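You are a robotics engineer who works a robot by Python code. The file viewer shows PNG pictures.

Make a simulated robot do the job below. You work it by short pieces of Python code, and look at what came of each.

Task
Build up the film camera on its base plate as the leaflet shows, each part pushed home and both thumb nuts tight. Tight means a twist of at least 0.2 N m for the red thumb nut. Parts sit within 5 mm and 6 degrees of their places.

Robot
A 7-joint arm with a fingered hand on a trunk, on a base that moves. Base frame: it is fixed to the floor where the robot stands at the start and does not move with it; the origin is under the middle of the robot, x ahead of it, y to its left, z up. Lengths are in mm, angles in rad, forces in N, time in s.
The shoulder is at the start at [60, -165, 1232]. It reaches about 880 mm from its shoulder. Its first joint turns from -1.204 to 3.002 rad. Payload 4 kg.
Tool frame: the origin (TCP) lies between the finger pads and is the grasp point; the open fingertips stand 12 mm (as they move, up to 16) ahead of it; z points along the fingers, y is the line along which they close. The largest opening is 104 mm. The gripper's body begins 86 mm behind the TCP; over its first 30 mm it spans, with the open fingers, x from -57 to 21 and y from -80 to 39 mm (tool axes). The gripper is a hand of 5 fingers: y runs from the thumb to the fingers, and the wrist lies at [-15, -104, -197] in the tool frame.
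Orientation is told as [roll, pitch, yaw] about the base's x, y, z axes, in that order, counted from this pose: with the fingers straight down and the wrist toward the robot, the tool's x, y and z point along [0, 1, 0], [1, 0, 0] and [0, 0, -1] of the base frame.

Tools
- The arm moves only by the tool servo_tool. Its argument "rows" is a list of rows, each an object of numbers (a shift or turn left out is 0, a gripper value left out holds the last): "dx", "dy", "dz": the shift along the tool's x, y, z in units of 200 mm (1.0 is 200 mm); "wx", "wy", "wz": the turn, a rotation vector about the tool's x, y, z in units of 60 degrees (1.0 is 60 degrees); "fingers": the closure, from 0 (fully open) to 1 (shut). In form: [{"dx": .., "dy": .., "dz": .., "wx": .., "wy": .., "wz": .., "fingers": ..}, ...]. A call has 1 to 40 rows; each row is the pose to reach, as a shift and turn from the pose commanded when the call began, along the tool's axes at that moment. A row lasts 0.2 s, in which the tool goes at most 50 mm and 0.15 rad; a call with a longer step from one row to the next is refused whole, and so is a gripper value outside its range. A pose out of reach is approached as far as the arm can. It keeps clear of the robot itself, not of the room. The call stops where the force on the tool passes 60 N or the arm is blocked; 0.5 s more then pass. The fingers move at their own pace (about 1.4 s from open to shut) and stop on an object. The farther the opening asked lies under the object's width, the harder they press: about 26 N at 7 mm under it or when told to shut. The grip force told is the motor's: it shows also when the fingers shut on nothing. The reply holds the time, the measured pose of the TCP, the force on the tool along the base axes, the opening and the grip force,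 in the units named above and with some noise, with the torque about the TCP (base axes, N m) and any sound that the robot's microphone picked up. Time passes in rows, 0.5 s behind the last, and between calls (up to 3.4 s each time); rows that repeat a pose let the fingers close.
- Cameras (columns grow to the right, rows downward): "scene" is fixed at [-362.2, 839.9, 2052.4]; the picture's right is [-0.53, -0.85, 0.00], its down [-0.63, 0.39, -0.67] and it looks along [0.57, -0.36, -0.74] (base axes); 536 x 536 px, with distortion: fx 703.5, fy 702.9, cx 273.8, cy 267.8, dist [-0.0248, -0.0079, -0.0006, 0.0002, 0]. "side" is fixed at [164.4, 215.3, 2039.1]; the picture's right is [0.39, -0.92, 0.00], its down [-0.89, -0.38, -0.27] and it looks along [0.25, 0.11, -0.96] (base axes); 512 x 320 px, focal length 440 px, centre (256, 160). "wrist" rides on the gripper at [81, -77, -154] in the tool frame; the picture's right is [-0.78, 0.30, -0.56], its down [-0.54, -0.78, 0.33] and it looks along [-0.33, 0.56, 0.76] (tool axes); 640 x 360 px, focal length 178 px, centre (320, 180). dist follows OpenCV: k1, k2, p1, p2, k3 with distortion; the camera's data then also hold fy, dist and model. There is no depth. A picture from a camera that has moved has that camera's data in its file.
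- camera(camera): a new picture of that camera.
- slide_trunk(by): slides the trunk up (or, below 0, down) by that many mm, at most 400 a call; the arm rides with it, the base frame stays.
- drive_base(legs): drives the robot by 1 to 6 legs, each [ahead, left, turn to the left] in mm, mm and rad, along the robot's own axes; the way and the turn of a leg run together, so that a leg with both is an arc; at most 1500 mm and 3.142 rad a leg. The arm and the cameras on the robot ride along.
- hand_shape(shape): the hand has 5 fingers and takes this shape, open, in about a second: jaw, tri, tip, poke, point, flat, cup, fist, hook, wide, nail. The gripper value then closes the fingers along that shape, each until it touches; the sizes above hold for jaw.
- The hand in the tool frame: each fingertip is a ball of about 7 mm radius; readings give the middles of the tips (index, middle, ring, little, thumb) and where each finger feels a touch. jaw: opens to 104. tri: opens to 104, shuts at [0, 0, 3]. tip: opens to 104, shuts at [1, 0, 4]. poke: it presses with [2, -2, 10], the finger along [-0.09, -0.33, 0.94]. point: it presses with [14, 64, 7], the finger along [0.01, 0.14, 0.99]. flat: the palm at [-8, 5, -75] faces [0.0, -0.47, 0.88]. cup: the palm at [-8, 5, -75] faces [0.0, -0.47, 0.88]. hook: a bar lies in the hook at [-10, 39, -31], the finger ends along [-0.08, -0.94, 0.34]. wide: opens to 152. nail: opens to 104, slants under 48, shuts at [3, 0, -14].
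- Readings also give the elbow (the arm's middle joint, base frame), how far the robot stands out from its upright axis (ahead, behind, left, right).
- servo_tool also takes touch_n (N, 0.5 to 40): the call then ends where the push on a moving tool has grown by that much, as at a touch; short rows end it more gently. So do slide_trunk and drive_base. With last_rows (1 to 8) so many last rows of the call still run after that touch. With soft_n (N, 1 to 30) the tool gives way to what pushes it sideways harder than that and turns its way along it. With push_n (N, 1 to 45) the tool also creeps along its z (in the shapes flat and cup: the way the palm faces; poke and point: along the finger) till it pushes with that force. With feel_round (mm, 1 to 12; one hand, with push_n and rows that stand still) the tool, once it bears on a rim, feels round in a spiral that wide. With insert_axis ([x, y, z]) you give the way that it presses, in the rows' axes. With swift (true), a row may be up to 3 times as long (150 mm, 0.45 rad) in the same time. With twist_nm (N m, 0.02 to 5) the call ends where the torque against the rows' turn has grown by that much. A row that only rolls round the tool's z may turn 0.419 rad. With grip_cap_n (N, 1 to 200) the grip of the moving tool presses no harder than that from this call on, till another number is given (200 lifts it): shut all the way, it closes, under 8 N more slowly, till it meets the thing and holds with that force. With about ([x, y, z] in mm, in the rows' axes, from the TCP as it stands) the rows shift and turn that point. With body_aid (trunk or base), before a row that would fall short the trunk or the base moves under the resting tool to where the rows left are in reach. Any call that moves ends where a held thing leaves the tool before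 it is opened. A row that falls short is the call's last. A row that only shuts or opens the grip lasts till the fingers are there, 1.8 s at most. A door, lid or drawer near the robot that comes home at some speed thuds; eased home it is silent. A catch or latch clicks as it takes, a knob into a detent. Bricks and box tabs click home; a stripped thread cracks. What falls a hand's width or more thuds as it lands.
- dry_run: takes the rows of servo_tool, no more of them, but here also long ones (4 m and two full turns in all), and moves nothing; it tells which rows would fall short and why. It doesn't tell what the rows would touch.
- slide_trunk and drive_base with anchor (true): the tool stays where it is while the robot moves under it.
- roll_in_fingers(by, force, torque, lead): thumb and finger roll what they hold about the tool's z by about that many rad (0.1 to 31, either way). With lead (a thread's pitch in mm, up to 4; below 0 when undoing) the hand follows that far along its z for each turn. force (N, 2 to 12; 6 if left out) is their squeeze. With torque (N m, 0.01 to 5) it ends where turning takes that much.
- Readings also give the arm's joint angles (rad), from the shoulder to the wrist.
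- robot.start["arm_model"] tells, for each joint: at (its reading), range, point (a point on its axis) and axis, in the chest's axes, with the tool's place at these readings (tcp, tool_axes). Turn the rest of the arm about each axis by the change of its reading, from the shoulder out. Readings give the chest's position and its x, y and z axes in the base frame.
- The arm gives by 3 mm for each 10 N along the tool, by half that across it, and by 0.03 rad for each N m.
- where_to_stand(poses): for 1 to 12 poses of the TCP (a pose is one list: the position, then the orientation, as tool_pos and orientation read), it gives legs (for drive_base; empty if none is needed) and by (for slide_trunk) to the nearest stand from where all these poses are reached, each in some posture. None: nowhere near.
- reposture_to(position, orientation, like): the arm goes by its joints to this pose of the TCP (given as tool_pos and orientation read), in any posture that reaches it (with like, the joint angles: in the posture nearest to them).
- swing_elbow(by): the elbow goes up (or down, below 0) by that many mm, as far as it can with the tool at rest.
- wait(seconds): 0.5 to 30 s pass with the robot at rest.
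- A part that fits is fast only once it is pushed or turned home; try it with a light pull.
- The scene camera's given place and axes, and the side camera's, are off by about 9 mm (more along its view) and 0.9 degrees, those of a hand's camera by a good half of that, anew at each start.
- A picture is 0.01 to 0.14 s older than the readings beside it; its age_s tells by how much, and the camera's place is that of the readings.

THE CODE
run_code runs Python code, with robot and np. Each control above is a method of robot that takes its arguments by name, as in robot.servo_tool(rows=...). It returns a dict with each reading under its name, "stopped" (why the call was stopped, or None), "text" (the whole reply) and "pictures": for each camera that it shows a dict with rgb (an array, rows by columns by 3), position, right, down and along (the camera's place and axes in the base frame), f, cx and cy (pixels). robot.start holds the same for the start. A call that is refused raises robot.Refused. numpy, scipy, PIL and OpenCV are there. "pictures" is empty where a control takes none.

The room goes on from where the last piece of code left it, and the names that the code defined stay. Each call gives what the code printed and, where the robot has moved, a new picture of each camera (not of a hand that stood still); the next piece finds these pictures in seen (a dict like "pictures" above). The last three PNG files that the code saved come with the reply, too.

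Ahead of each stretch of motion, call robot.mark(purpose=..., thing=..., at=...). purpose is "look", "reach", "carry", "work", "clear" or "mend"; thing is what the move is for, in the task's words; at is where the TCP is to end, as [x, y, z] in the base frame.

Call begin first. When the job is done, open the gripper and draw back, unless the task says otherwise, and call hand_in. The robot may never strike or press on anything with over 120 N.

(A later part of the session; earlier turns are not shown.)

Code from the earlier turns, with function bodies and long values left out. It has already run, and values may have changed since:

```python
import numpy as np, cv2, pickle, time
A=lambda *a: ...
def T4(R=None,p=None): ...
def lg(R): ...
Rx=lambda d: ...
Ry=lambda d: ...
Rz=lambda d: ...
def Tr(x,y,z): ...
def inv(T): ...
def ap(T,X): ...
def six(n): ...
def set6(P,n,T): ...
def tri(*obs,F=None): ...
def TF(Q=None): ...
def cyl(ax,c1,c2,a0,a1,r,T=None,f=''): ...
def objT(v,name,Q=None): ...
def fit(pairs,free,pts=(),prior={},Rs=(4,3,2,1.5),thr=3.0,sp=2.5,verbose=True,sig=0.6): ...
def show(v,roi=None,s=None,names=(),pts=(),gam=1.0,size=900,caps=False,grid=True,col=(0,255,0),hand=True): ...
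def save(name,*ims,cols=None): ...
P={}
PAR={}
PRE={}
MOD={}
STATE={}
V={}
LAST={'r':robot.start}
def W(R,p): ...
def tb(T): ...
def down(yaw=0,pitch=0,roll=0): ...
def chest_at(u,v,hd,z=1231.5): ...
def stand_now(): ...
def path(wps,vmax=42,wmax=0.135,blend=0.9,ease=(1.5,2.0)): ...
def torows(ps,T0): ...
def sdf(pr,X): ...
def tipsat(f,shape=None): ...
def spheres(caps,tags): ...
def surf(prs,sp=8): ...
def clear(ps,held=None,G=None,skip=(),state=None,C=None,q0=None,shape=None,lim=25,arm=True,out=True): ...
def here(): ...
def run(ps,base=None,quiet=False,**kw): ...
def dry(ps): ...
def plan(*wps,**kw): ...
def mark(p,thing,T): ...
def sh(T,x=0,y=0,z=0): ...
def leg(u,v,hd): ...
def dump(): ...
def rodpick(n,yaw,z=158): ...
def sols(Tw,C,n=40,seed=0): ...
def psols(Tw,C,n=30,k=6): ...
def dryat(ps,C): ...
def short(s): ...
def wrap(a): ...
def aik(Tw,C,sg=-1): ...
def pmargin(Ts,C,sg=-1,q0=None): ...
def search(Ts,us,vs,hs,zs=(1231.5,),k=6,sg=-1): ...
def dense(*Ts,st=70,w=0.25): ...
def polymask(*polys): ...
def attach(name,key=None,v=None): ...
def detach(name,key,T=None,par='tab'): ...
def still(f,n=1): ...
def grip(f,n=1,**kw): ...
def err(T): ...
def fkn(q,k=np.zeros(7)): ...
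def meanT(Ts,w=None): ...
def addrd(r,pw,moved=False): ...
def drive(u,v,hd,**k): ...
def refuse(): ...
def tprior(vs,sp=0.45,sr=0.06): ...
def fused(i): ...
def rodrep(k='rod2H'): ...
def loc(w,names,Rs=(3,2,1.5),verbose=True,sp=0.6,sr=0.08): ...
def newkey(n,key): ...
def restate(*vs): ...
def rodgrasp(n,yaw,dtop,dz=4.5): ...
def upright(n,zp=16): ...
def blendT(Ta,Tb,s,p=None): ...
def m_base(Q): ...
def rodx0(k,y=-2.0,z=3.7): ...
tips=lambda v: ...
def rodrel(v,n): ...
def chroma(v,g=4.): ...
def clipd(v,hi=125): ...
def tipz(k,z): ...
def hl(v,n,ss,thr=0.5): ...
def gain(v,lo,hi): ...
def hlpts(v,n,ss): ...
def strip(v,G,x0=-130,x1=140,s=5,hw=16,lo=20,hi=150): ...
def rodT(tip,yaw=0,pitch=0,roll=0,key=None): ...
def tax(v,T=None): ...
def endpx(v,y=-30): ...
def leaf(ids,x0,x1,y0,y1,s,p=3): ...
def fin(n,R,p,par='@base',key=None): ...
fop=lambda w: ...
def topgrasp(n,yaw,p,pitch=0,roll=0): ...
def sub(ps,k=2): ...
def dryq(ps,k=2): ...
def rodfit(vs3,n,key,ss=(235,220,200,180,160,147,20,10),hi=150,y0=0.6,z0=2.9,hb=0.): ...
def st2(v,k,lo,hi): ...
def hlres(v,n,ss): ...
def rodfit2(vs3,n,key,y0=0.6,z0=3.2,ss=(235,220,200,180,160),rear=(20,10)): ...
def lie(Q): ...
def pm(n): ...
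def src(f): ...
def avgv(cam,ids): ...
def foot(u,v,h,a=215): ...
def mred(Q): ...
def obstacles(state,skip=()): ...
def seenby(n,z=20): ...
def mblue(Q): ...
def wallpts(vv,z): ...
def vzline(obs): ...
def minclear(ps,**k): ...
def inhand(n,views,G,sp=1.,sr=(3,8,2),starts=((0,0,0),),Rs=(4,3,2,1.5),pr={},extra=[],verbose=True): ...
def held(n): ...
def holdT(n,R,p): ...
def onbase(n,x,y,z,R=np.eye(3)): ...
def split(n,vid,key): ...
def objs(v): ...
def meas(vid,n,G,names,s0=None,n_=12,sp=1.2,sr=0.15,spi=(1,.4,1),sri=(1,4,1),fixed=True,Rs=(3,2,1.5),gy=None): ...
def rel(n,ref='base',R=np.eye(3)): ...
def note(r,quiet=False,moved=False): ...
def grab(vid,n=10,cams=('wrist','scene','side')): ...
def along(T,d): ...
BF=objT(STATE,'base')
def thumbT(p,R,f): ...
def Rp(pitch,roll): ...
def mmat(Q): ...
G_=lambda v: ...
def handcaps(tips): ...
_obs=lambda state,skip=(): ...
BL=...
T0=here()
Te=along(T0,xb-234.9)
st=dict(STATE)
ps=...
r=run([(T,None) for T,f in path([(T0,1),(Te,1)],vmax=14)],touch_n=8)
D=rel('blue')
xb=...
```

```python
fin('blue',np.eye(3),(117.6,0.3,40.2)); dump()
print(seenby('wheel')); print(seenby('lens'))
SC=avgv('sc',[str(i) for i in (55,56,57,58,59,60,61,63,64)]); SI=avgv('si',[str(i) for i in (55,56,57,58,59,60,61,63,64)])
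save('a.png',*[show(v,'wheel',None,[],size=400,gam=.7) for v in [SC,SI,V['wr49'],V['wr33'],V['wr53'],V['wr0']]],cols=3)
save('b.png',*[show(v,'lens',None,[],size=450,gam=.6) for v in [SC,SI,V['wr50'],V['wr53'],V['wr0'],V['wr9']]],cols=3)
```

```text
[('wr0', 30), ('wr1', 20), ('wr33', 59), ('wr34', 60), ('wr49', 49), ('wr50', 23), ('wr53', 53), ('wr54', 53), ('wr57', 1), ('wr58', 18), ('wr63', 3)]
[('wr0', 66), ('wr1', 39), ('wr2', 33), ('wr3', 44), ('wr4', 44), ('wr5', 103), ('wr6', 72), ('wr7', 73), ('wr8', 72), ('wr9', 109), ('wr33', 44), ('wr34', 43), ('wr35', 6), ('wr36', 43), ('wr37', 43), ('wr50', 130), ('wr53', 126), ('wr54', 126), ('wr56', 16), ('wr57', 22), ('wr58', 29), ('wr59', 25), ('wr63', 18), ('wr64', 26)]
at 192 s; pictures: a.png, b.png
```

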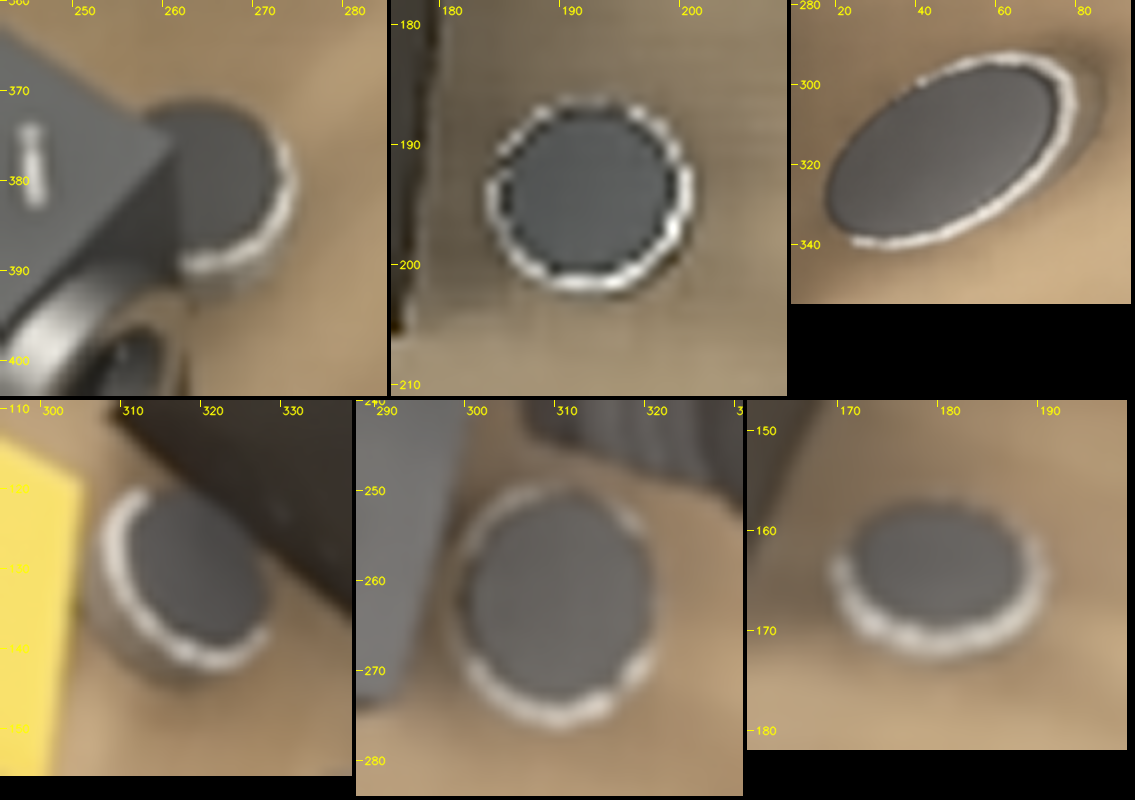

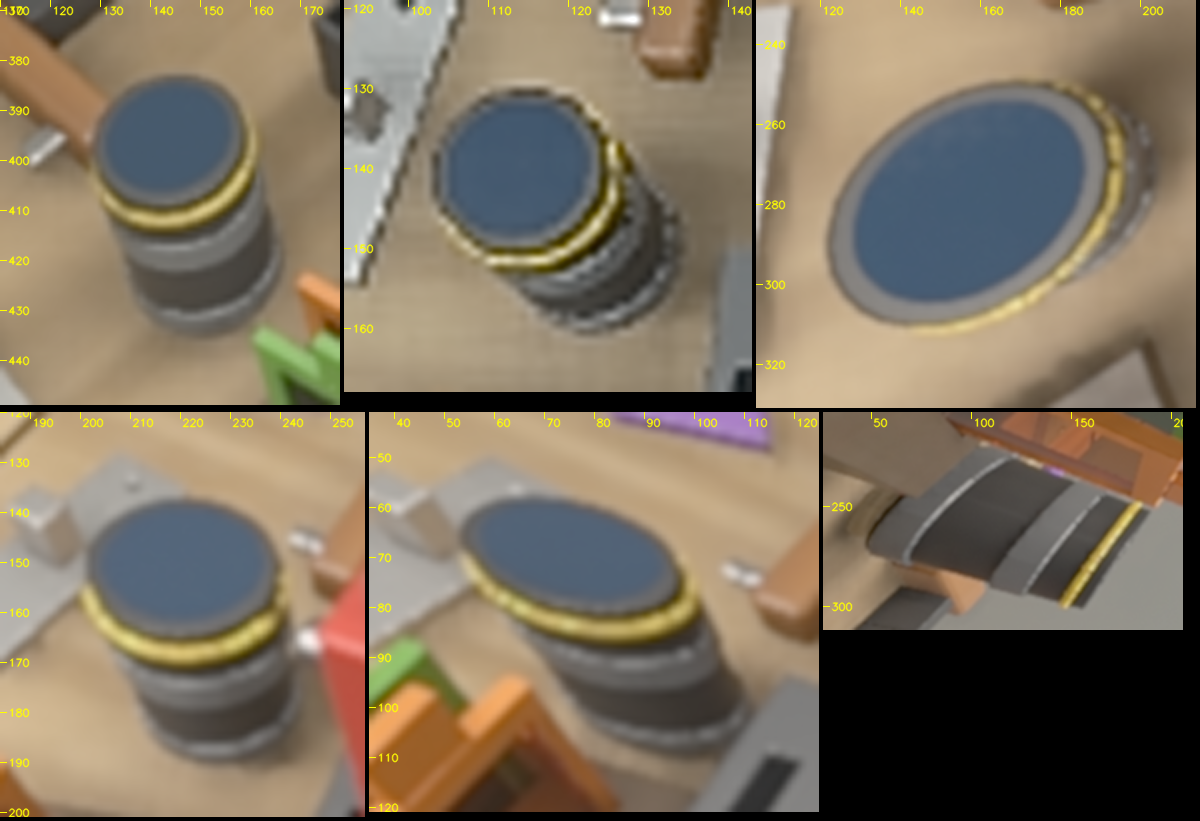

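```python
P.update({'wh.R':22,'wh.H':13,'wh.r':19.5,'wh.h':17})
MOD['wheel']=lambda Q:[cyl('z',0,0,0,Q['wh.H'],Q['wh.R']),cyl('z',0,0,Q['wh.H'],Q['wh.h'],Q['wh.r'])]
vw_=[SC,SI,V['wr49'],V['wr33'],V['wr34'],V['wr53'],V['wr0']]
fit([(v,['wheel']) for v in vw_],['wheel0.x','wheel0.y','wh.R','wh.H','wh.r','wh.h'],Rs=(3,2,1.5,1),sp=1.5,thr=2)
save('a.png',*[show(v,'wheel',None,['wheel'],size=400,gam=.7) for v in vw_[:6]],cols=3)
P.update({'le.r':28,'le.h':98,'le.z0':10,'le.rs':21,'le.R':30.5,'le.a0':16,'le.a1':24,'le.b0':56,'le.b1':68,'le.y0':88,'le.y1':91,'le.ry':29.5,'le.g':24,'lens0.x':-520,'lens0.y':102})
def mlens(Q):
    g=lambda k:Q['le.'+k]
    return [cyl('z',0,0,g('z0'),g('h'),g('r')),cyl('z',0,0,0,g('z0'),g('rs'),f='s'),cyl('z',0,0,g('a0'),g('a1'),g('R')),cyl('z',0,0,g('b0'),g('b1'),g('R')),cyl('z',0,0,g('y0'),g('y1'),g('ry')),cyl('z',0,0,g('h')+.3,g('h')+.3,g('g'))]
MOD['lens']=mlens
print(tri((V['wr50'],(157.5,279)),(SC,(143.8,396)),(SI,(114.3,139.8)),(V['wr53'],(220.3,149.7)),(V['wr0'],(74,67.5))))
save('b.png',*[show(gain(v,5,150),'lens',None,['lens'],size=520) for v in [SC,V['wr9'],V['wr5'],V['wr7'],V['wr53'],V['wr50']]],cols=3)
```

```text
n 965 med|e| 0.32 wheel0.x=-315.16(0.15) wheel0.y=-6.82(0.11) wh.R=22.26(0.11) wh.H=14.30(0.30) wh.r=19.19(0.11) wh.h=18.73(0.28)
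(array([-518.82,  100.16,  106.29]), array([-0. ,  0. , -0.2, -0.5, -1.1,  0.4, -0.2, -0.3,  0.5,  0.7]))
at 192 s; pictures: a.png, b.png
```

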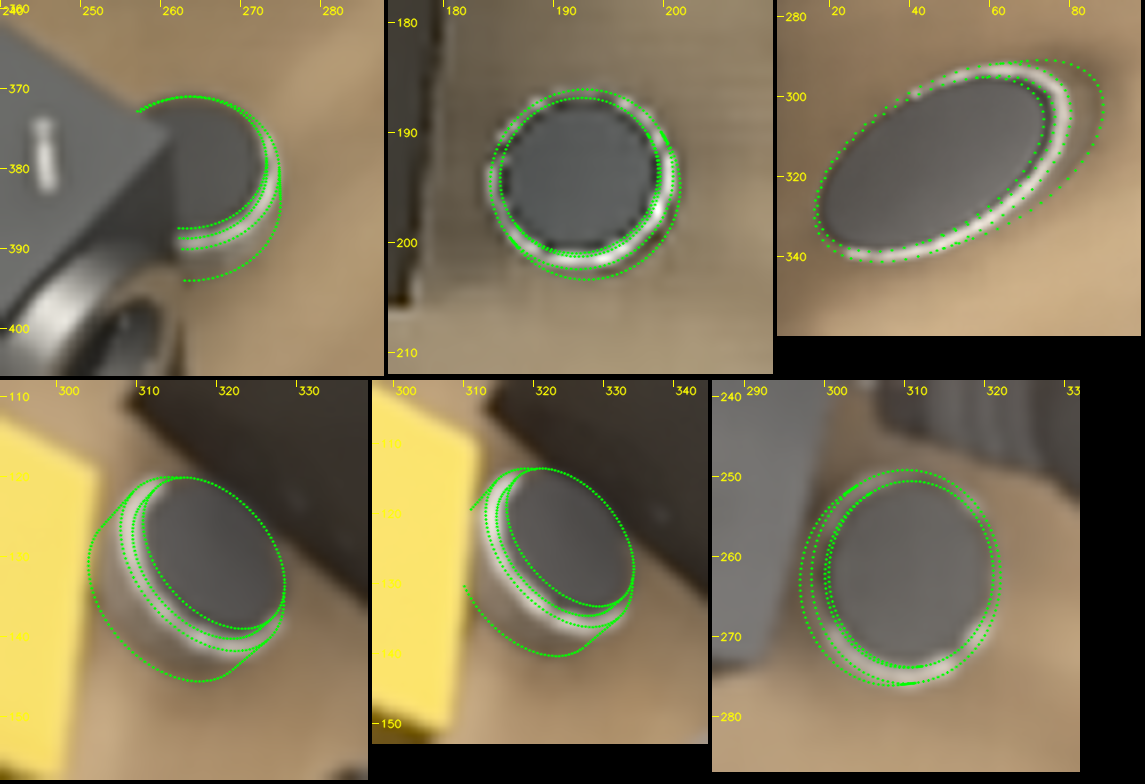

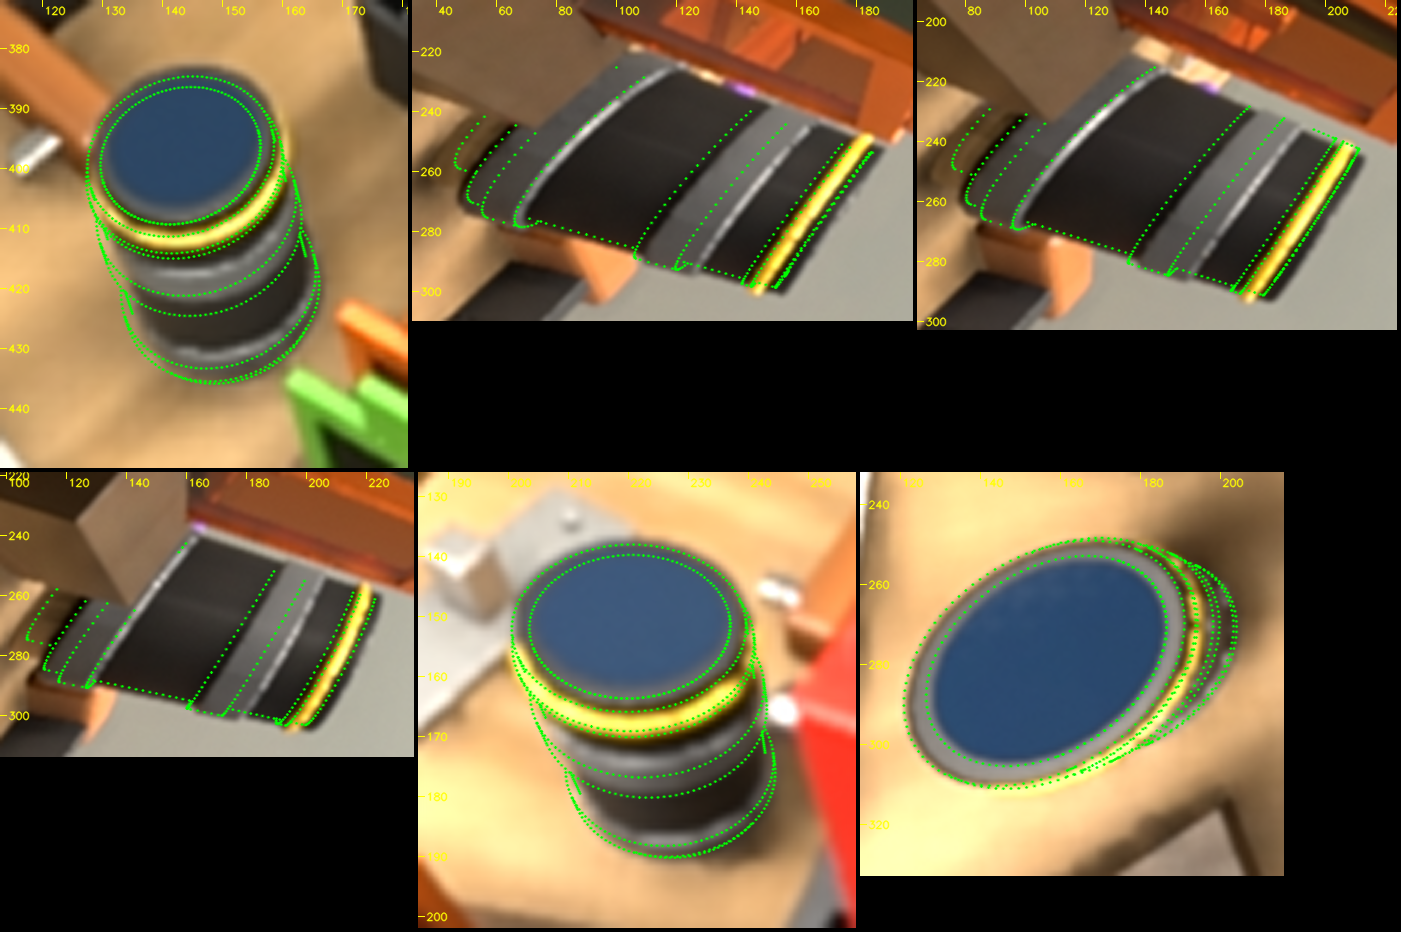

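```python
P.update({'le.h':102,'le.a0':14,'le.a1':26,'le.b0':62,'le.b1':75,'le.y0':92,'le.y1':95,'lens0.x':-519,'lens0.y':101})
vl=[gain(v,5,150) for v in [SC,SI,V['wr9'],V['wr5'],V['wr7'],V['wr53'],V['wr50'],V['wr0'],V['wr33']]]
t=tprior([V[k] for k in('wr9','wr5','wr7')],1,.1)
fl_=['lens0.x','lens0.y']+['le.'+k for k in('r','h','z0','rs','R','a0','a1','b0','b1','y0','y1','ry','g')]
fit([(v,['lens']) for v in vl],fl_+list(t),prior={**t,**{k:(P[k],2.5) for k in fl_}},Rs=(3,2,1.5,1),sp=2,verbose=['le'])
save('b.png',*[show(v,'lens',None,['lens'],size=520) for v in [vl[0],vl[2],vl[3],vl[4],vl[5],vl[6]]],cols=3)
BF=objT(STATE,'base'); pin=ap(inv(BF)@objT(STATE,'red'),[0,-P['r.b']-P['r.ut'],P['r.pz']]); print(pin)
Gw=T4(down(0),(0,0,11.5))
def wheelT(spin,d=0): return BF@T4(Rx(90)@Rz(spin),pin+A(0,-d,0))
C=chest_at(-280,-520,92,1210)
for spin in (-135,-90,-45,0,45,90,135,180):
    Ts=[wheelT(spin,d)@Gw for d in (60,0)]; print(spin,'%.2f %.2f'%(pmargin(Ts,C),pmargin(Ts,C,1)),ap(tb(Ts[1]),[81,-77,-154]).round(),end=' '); clear([(Ts[1],0.57)],arm=False)
for yaw in (-30,-15,0,15,30): print(yaw,end=' '); clear([(objT(STATE,'wheel')@T4(Rz(yaw))@Gw,0.42)],arm=False)
```

```text
n 2343 med|e| 0.21 lens0.x=-518.19(0.07) lens0.y=100.99(0.07) le.r=27.51(0.06) le.h=103.41(0.15) le.z0=10.51(0.23) le.rs=21.05(1.54) le.R=29.24(0.09) le.a0=13.17(0.23) le.a1=27.92(0.21) le.b0=60.60(0.18) le.b1=77.08(0.17) le.y0=92.48(0.17) le.y1=97.52(0.17) le.ry=28.79(0.14) le.g=22.73(0.05)
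[ 79.9  -64.89  89.59]
-135 0.04 0.04 [  83. -234.  201.] clear(1): red -0(mid@0), blue 22(mid@0)
-90 0.23 0.23 [   3. -234.  171.] clear(1): red 9(idx@0)
-45 0.20 0.47 [ -32. -234.   92.] clear(1): red 0(idx@0), base 21(thumb@0)
0 0.28 0.57 [  -1. -234.   13.] clear(1): red 1(idx@0)
45 0.37 0.62 [  77. -234.  -22.] clear(1): red 1(mid@0), blue 23(thumb@0)
90 0.57 0.57 [ 157. -235.    9.] clear(1): red 9(idx@0), base 23(idx@0)
135 0.31 0.31 [ 192. -235.   87.] clear(1): red 0(idx@0), base 20(idx@0)
180 0.08 0.08 [ 161. -235.  167.] clear(1): red -0(mid@0), base 21(mid@0), blue 24(idx@0)
-30 clear(1): table -0(mid@0), flag 2(mid@0), body 6(thumb@0), wheel 7(idx@0)
-15 clear(1): table -0(mid@0), flag 4(mid@0), wheel 7(idx@0), body 16(palm@0)
0 clear(1): table -0(mid@0), wheel 7(idx@0), flag 12(lit@0), body 20(palm@0)
15 clear(1): table -0(mid@0), flag 6(lit@0), wheel 7(idx@0), body 11(idx@0), ant2 20(mid@0)
30 clear(1): table -0(mid@0), body 1(idx@0), flag 2(lit@0), wheel 7(idx@0), ant2 24(mid@0)
at 192 s; pictures: b.png
```

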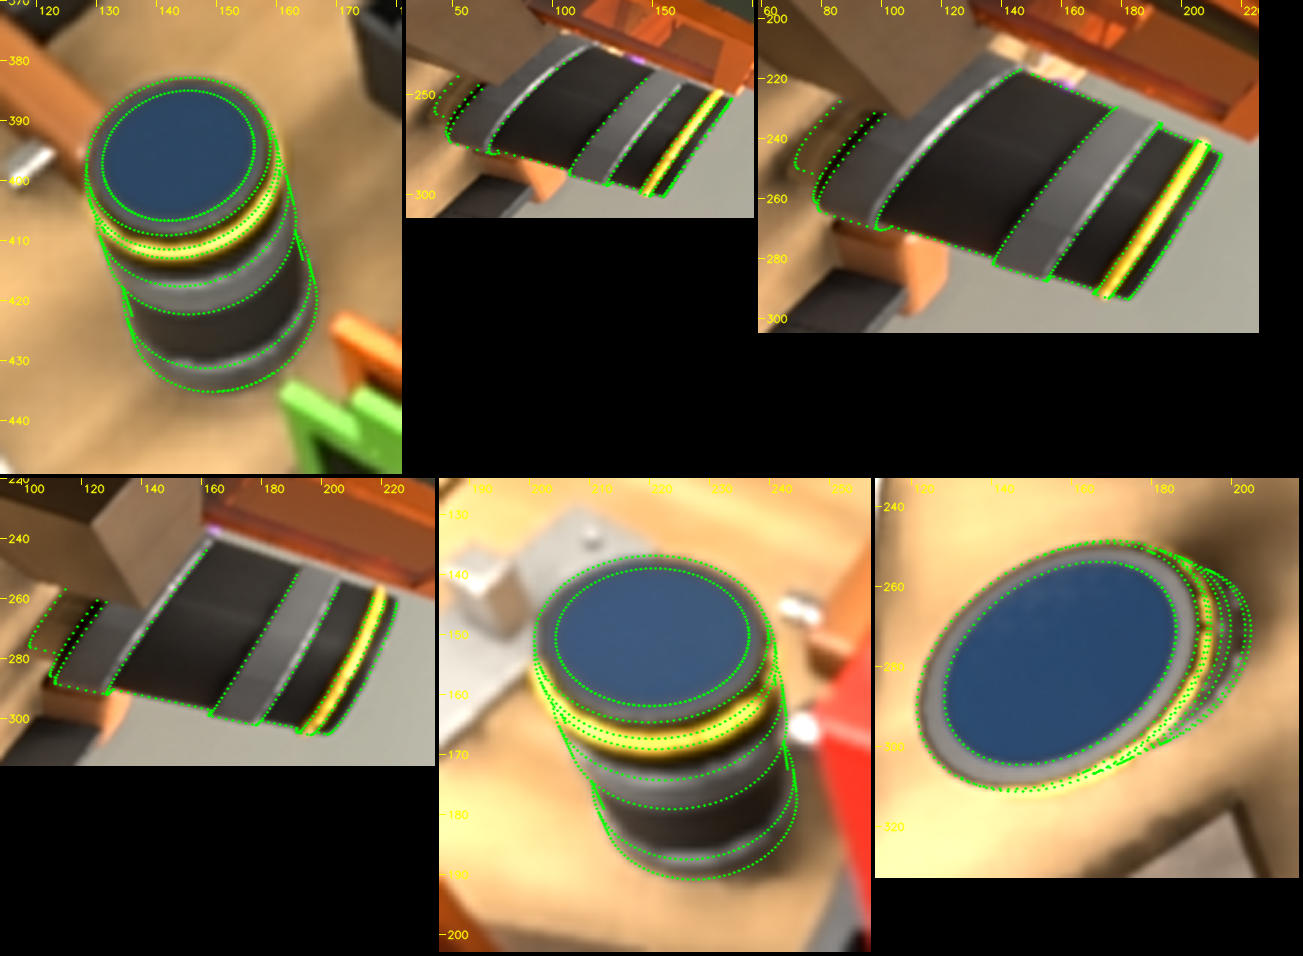

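```python
Gw=T4(down(0),(0,0,12.2)); Tw=objT(STATE,'wheel')@Gw; Tws=[wheelT(90,d)@Gw for d in (60,0)]
Gbo=T4(down(0),(0,0,78))@Tr(18,0,0); Tbo=objT(STATE,'body')@Gbo; Tbp=BF@Tr(0,0,67.4)@Gbo
lensP=BF@T4(Ry(90),(61,0,135.5)); Gle=inv(lensP)@BF@T4(down(0,0,45),(61+56,0,135.5))
def Tle(az): return objT(STATE,'lens')@T4(Rz(az))@Gle
for az in (45,60,75,90,105,120): print(az,end=' '); clear([(Tle(az),0.2),(Tle(az)@Tr(0,0,-60),0.2)],shape='jaw',arm=False,skip=('body','wheel'))
res=[]
for u in range(-550,-150,50):
  for v in (-580,-530,-480):
    for h in (80,92,105):
      C=chest_at(u,v,h,1210); m=[pmargin([sh(Tw,0,0,150),Tw],C),pmargin(Tws,C),pmargin([sh(Tbo,0,0,100),Tbo],C),pmargin([sh(Tbp,0,0,40),Tbp],C),pmargin([Tle(80)],C),pmargin([lensP@Gle],C)]; res.append((round(min(m),2),u,v,h,np.round(m,2)))
for r in sorted(res,key=lambda r:-r[0])[:12]: print(r)
```

```text
45 clear(2): orange -2(thumb@1), green 3(palm@0), lens 12(ring@0)
60 clear(2): green -6(cam@0), orange -2(palm@0), lens 12(ring@0)
75 clear(2): orange 5(palm@0), green 7(palm@0), lens 12(ring@0)
90 clear(2): orange 1(palm@0), green 7(idx@1), lens 12(ring@0)
105 clear(2): orange -1(palm@0), green -1(idx@1), lens 12(ring@0)
120 clear(2): orange -4(idx@1), green 11(idx@1), lens 12(ring@0)
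(np.float64(0.29), -400, -530, 92, array([0.4 , 0.61, 0.29, 0.66, 0.78, 0.3 ]))
(np.float64(0.26), -350, -530, 92, array([0.44, 0.69, 0.26, 0.56, 0.64, 0.63]))
(np.float64(0.24), -300, -530, 105, array([0.37, 0.59, 0.24, 0.39, 0.79, 0.69]))
(np.float64(0.22), -400, -480, 80, array([0.36, 0.28, 0.22, 0.59, 0.57, 0.44]))
(np.float64(0.22), -350, -580, 105, array([0.48, 0.6 , 0.22, 0.64, 0.83, 0.44]))
(np.float64(0.22), -350, -530, 105, array([0.31, 0.52, 0.22, 0.48, 0.83, 0.65]))
(np.float64(0.21), -400, -530, 105, array([0.27, 0.43, 0.21, 0.59, 0.75, 0.33]))
(np.float64(0.21), -300, -580, 105, array([0.54, 0.66, 0.21, 0.56, 0.76, 0.75]))
(np.float64(0.2), -350, -480, 92, array([0.28, 0.61, 0.2 , 0.4 , 0.67, 0.74]))
(np.float64(0.19), -400, -480, 92, array([0.23, 0.55, 0.19, 0.5 , 0.73, 0.53]))
(np.float64(0.19), -300, -480, 92, array([0.35, 0.59, 0.19, 0.31, 0.53, 0.81]))
(np.float64(0.19), -250, -530, 105, array([0.45, 0.51, 0.19, 0.32, 0.65, 0.72]))
at 192 s; pictures: none, as the robot has not moved
```

```python
T0=here(); T1=sh(T0,12,0,12)@Tr(0,0,-30); T2=blendT(T0,Tw,0.3); T2[:3,3]=ap(TF(),[130,0,165]); T3=sh(Tw,346,80,165)
ps=plan((T1,0.42,22),(T2,0.42),(T3,0.42)); b=clear(ps); s_=dryq(ps); print(s_)
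if s_=='OK' and min(v[0] for k,v in b.items() if k not in('blue','rod1','rod2','red'))>10:
    mark('clear','blue lens support',T3); run(ps)
    w,sc,si=grab('65',10); loc(w,BL+['blue'],sp=1.2,sr=.15)
    mark('reach','focus wheel',Tw); drive(-360,-530,92)
    ps=plan((sh(Tw,0,0,90),0.42),(sh(Tw,0,0,32),0.42,25)); clear(ps); s_=dryq(ps+[(Tw,.42)]); print(s_)
    if s_=='OK':
        run(ps); w,sc,si=grab('66',10); loc(w,['body','wheel','ant1','ant2','leaf','yel'],Rs=(5,3,2,1.5),sp=2.5,sr=.3); err(Tw)
        save('a.png',show(w,None,2,['body','wheel','ant1','ant2','leaf','yel','flag'],gam=.8))
```

```text
clear(17): blue -3(thumb@0), rod2 15(thumb@0), rod1 16(thumb@0), red 16(mid@0), base 17(mid@0) | ik err 0.002, margins [1.67 1.12 1.35 0.2  0.46 0.31 1.61], qend [ 1.29  0.74 -1.21  2.18  0.85 -1.69  1.31]
OK
t 195.6 stop:None | tcp [ 31.6  72.2 176.9] F [-0.4 -0.1 -0.6] M [-0.03 -0.    0.01] open 60.8 grip 0.1 
loc [ 1.28  0.38  0.04 -0.04  0.03 -0.1 ]
t 197.8 stop:None | tcp [-315.2  -33.8  176.3] F [-1.  -0.5 -0.8] M [ 0.03 -0.02 -0.02] open 60.8 grip 0.1 
stand [-370.6 -530.4   92.  1225.1]
clear(6): flag 16(mid@5), wheel 20(idx@5), body 21(idx@5) | ik err 0.001, margins [1.71 1.14 1.21 0.35 2.05 0.35 1.7 ], qend [ 1.07  0.74 -1.36  2.02  0.56 -1.41  1.3 ]
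OK
t 199.5 stop:None | tcp [-313.6   -7.6   45.1] F [-0.  -0.1  0.2] M [-0.03 -0.01  0.03] open 60.8 grip 0.2 
loc [ 0.13  0.31 -0.36  0.07  0.11 -0.16]
err tool axes [ -1.45  -0.51 -33.28] [-0.01  0.13 -0.08]
at 199 s; pictures: scene, wrist, side, a.png
```

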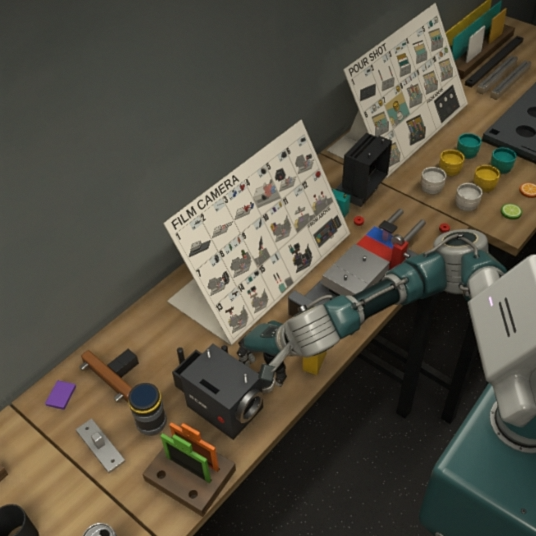

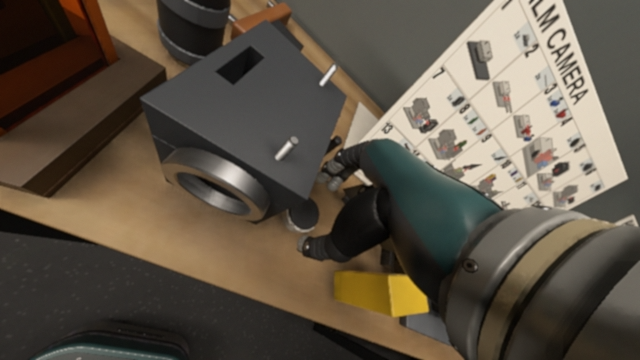

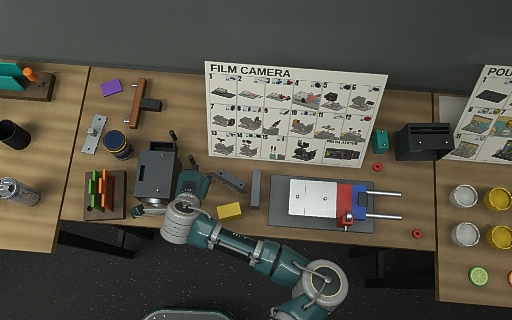

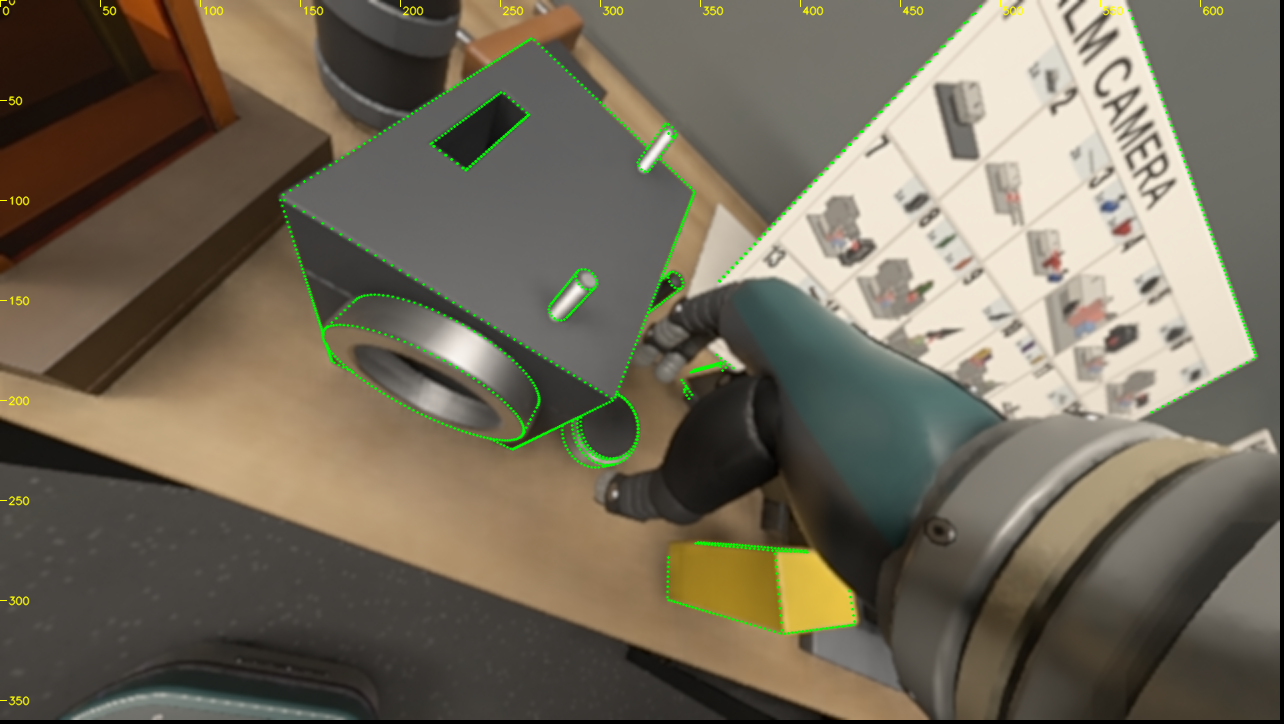

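```python
Tw=objT(STATE,'wheel')@T4(down(0),(0.3,-0.5,12.6))
ps=plan((Tw,0.45),vmax=14); clear(ps)
r=run(ps,touch_n=5); err(Tw); grip(1,grip_cap_n=20); print(LAST['r']['fingertips'])
w,sc,si=grab('67',10); loc(w,['body','leaf','yel'],sp=1.5,sr=.2); attach('wheel'); restate(w); G0=held('wheel')
save('a.png',show(w,(260,140,380,260),8,['wheel'],gam=.8))
```

```text
clear(5): table 1(mid@4), wheel 5(idx@4), flag 12(lit@4), body 20(palm@4) | ik err 0.001, margins [1.92 1.13 1.19 0.5  2.31 0.6  1.69], qend [ 1.    0.73 -1.38  1.97  0.49 -1.36  1.32]
t 201.3 stop:None | tcp [-315.3   -6.4   13. ] F [-0.7  1.   0.1] M [0.03 0.01 0.  ] open 57.9 grip 0.0 
err tool axes [ 0.43  0.93 -0.4 ] [-0.01  0.14 -0.04]
t 203.0 stop:None | tcp [-315.4   -6.3   13. ] F [ 0.4 -0.4  0.4] M [-0.08 -0.02 -0.01] open 32.3 grip 19.9 {'mean force': [0.11, 0.03, 0.23], 'touch': [[5.7, 20.6, 4.2], [-8.6, 18.7, 3.9], None, None, [0.5, -21.3, 2.8]]}
[[8.6, 22.5, 3.3], [-9.3, 22.4, 4.5], [-25.2, -7.0, -59.4], [-34.6, -8.5, -65.6], [1.4, -25.8, 3.3]]
loc [ 0.16  0.14 -0.33  0.14 -0.09 -0.14]
at 203 s; pictures: scene, wrist, side, a.png
```

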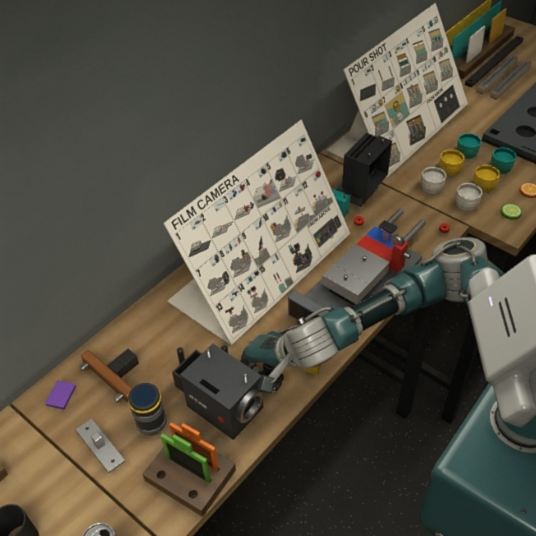

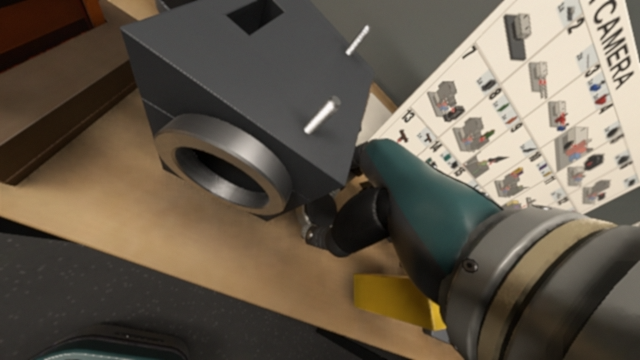

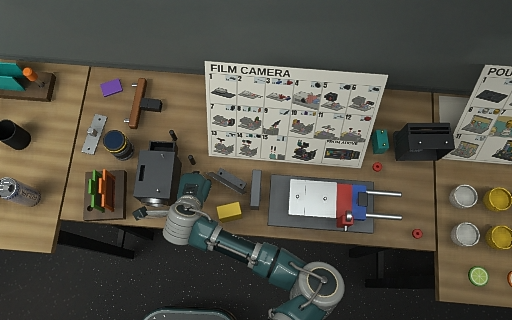

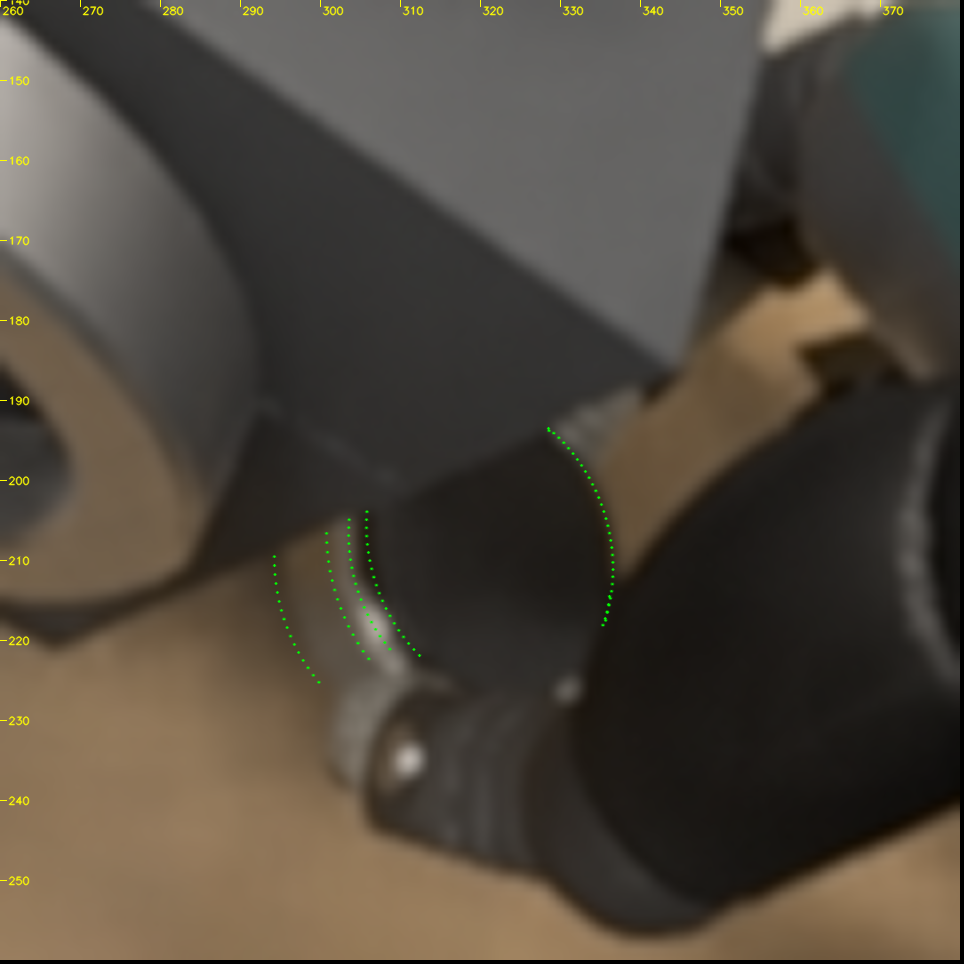

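```python
Gh=G0.copy(); Gh[:2,3]=(-0.2,-0.6); G0=Gh; PRE['wheelH']=G0; set6(P,'wheelH',np.eye(4))
Rs_=(inv(Gw)@inv(G0))[:3,:3]; print(np.degrees(lg(Rs_)))
def wT(d,dx=0,dz=0): return sh(wheelT(90,d)@inv(held('wheel')),dx,0,dz)
T0=here(); Tpre=wT(21); T1=sh(T0,3,-8,70); T2=blendT(T0,Tpre,0.25); T2[:3,3]=ap(TF(),[-255,-70,140]); T3=blendT(T0,Tpre,0.85); T3[:3,3]=ap(TF(),[20,-150,115])
ps=[(T,None) for T,f in plan((T1,1,30),(T2,1),(T3,1),(wT(50),1),(Tpre,1,18))]
b=clear(ps,held='wheel'); s_=dryq(ps+[(wT(0),None)]); print(s_)
if s_=='OK':
    mark('carry','focus wheel',wT(0)); run(ps)
    BL=['base','leaf','rod1','rod2','red','blue']
    w,sc,si=meas('68','wheel',G0,BL,spi=(.6,.6,.6),sri=(2,2,.01)); Rw=(inv(BF)@wheelT(90))[:3,:3]; D=rel('wheel',R=Rw); print(D[:3,3]-pin)
    save('a.png',show(w,(230,110,400,280),6,BL+['wheel'],gam=.8))
    save('b.png',show(sc,(375,225,445,295),9,['wheel','red'],gam=.8),show(si,(320,205,380,265),9,['wheel','red'],gam=.8))
```

```text
[ 0.05 -0.04 -0.03]
clear(22): red* 8(HELD@21), table* 9(HELD@0), table 11(mid@0), flag 15(lit@0), red 19(mid@21), body* 19(HELD@0), body 20(palm@0) | ik err 0.154, margins [1.81 0.66 0.69 0.   0.53 0.47 0.99], qend [ 0.84  1.68 -1.85  1.56 -2.33 -1.19  2.01]
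4:joint 4 at its end (1  5.0/0.017
at 203 s; pictures: scene, wrist, side
```

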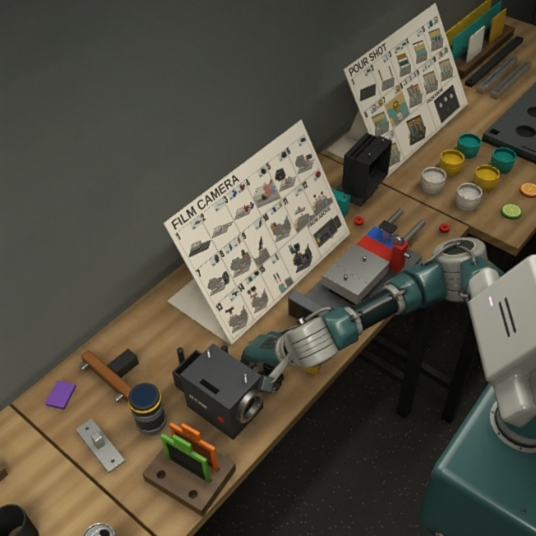

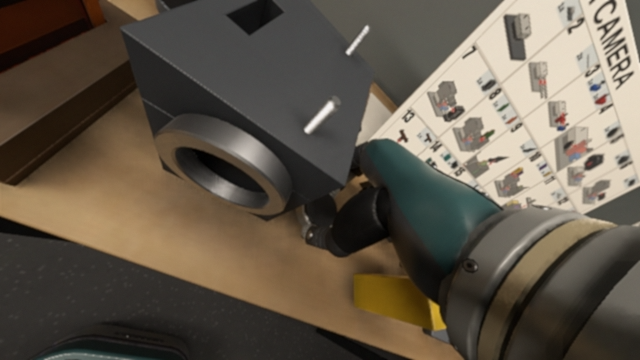

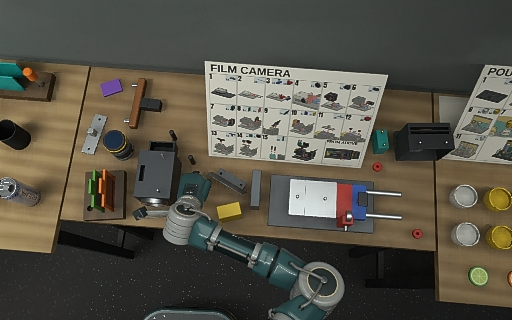

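```python
def via(T0,T1,s,p): T=blendT(T0,T1,s); T[:3,3]=ap(TF(),p); return T
T1=sh(T0,3,0,70); T2=via(T0,Tpre,0.12,(-255,5,135)); T3=via(T0,Tpre,0.6,(-40,-65,135))
ps=[(T,None) for T,f in plan((T1,1,30),(T2,1),(T3,1),(wT(55,-8,8),1),(Tpre,1,18))]
b=clear(ps,held='wheel'); s_=dryq(ps+[(wT(0),None)]); print(s_)
if s_=='OK':
    mark('carry','focus wheel',wT(0)); run(ps)
    BL=['base','leaf','rod1','rod2','red','blue']
    w,sc,si=meas('68','wheel',G0,BL,spi=(.6,.6,.6),sri=(2,2,.01)); Rw=(inv(BF)@wheelT(90))[:3,:3]; D=rel('wheel',R=Rw); print(D[:3,3]-pin)
    save('a.png',show(w,(230,110,400,280),6,BL+['wheel'],gam=.8))
    save('b.png',show(sc,(375,225,445,295),9,['wheel','red'],gam=.8),show(si,(320,205,380,265),9,['wheel','red'],gam=.8))
```

```text
clear(22): red* 8(HELD@21), table* 10(HELD@0), table 11(mid@0), flag 14(lit@0), red 19(mid@21), body* 19(HELD@0), body 20(palm@0) | ik err 0.002, margins [1.79 0.72 0.65 0.12 0.52 0.55 0.99], qend [ 0.91  1.68 -1.91  1.56 -2.34 -1.18  2.01]
OK
t 208.5 stop:None | tcp [  78.7 -103.3   88.3] F [-0.2 -0.   0.4] M [-0.02  0.01 -0.04] open 31.8 grip 19.5 {'touch': [[4.9, 18.9, 4.2], [-9.3, 19.0, 3.2], None, None, [-0.1, -20.6, 3.2]]}
loc [-1.04 -0.41  1.15  0.23 -0.03 -0.26] inhand [-0.49  0.55 -0.62  1.75  0.33 -0.  ]
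wheel in base [ 79.08 -85.76  89.89] [-0.57 -0.2  -2.25]
[ -0.82 -20.87   0.3 ]
at 208 s; pictures: scene, wrist, side, a.png, b.png
```

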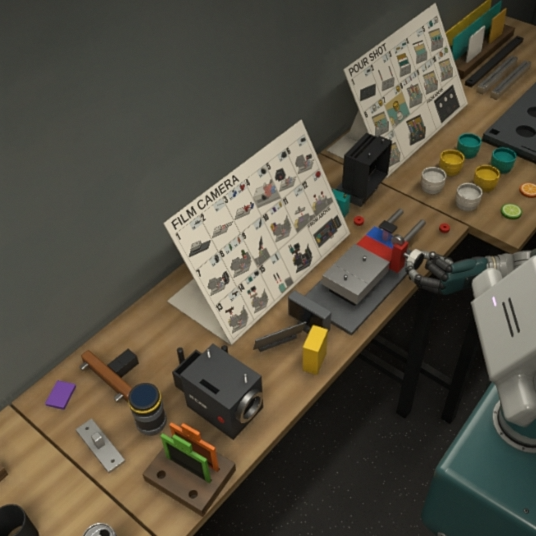

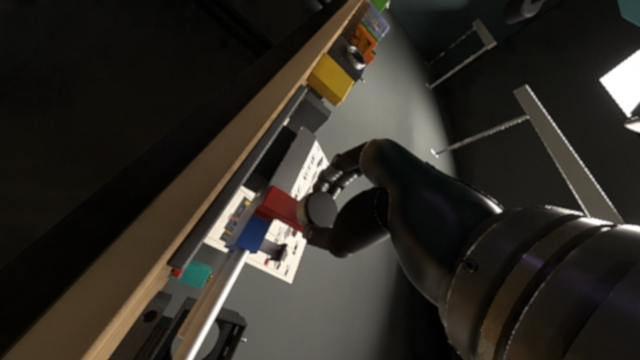

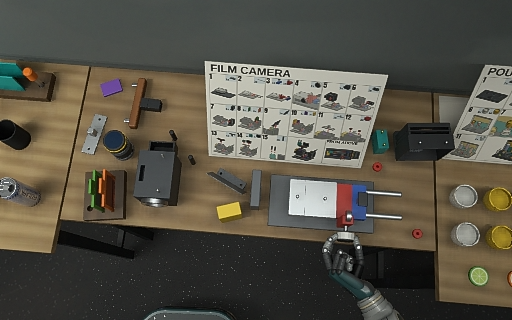

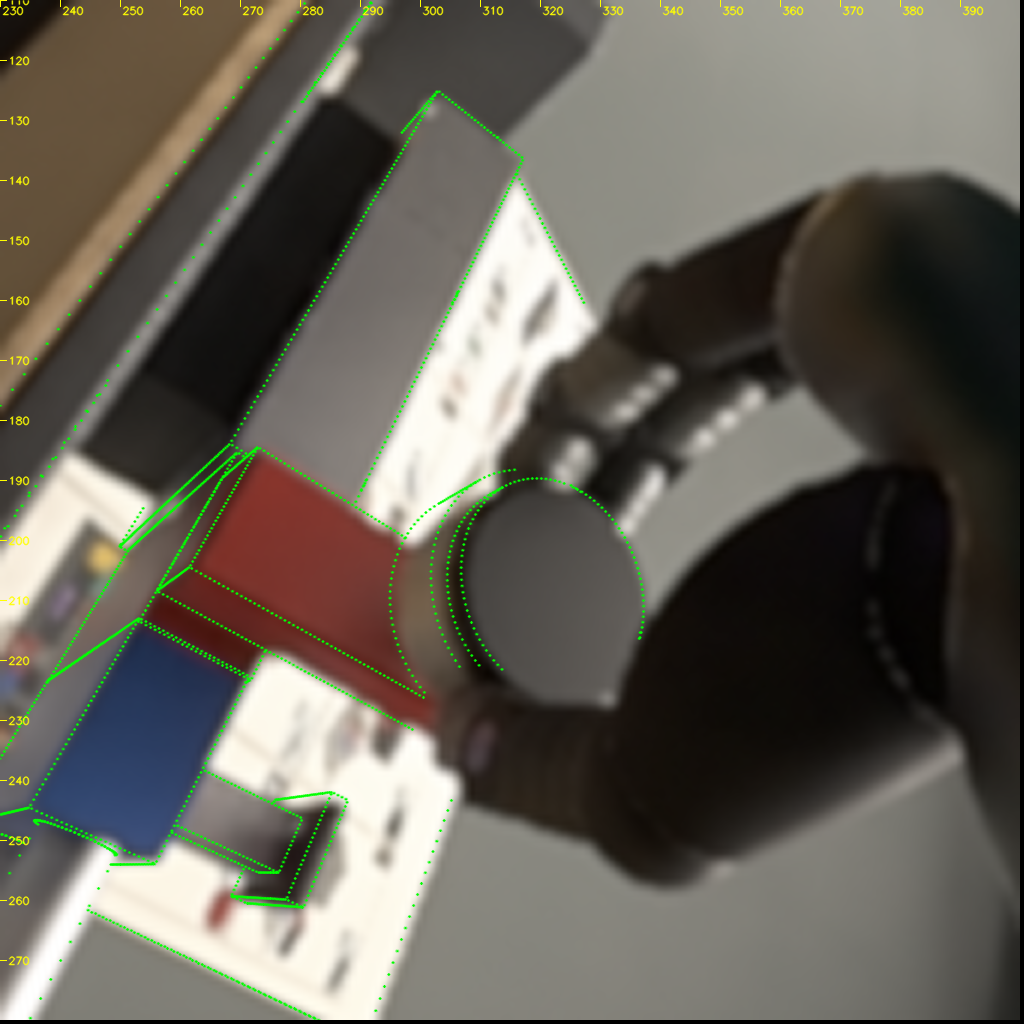

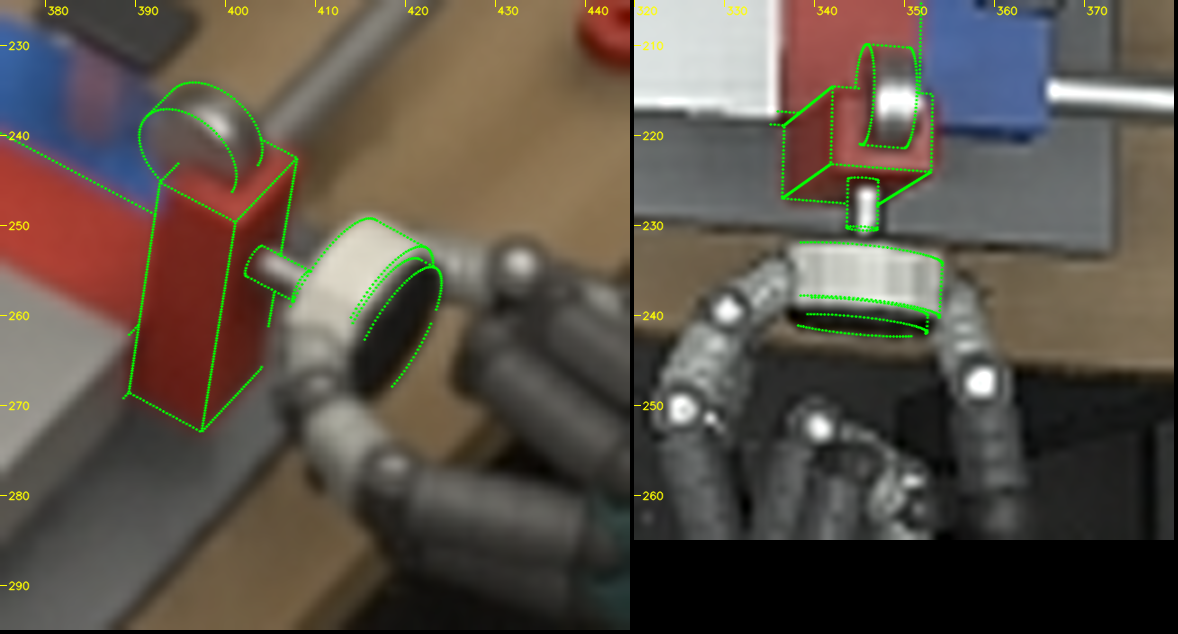

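```python
ps=[(wT(d),None) for d in (18.5,16.5,15,13.5,12,10.5,9,7,5,3,1,-1,-2.5,-4)]
r=run(ps,touch_n=5); D=rel('wheel',R=Rw); print(D[:3,3]-pin)
```

```text
t 212.1 stop:stopped in row 14: the force on the tool changed by as much as was asked; the commanded pose now lies on the row's line, as far along as the tool got | tcp [ 81.  -81.9  88.9] F [ 0.8 -3.2 -1. ] M [-0.    0.03 -0.08] open 31.7 grip 19.6 {'touch': [[5.6, 18.7, 4.2], [-7.4, 18.5, 5.1], None, None, [-1.0, -20.7, 3.8]], 'heard': 'snap', 'stopped in row 14': "the force on the tool changed by as much as was asked; the commanded pose now lies on the row's line, as far along as the tool got"}
wheel in base [ 80.53 -65.52  89.57] [ 0.1   0.09 -0.27]
[ 0.63 -0.63 -0.02]
at 212 s; pictures: scene, wrist, side
```

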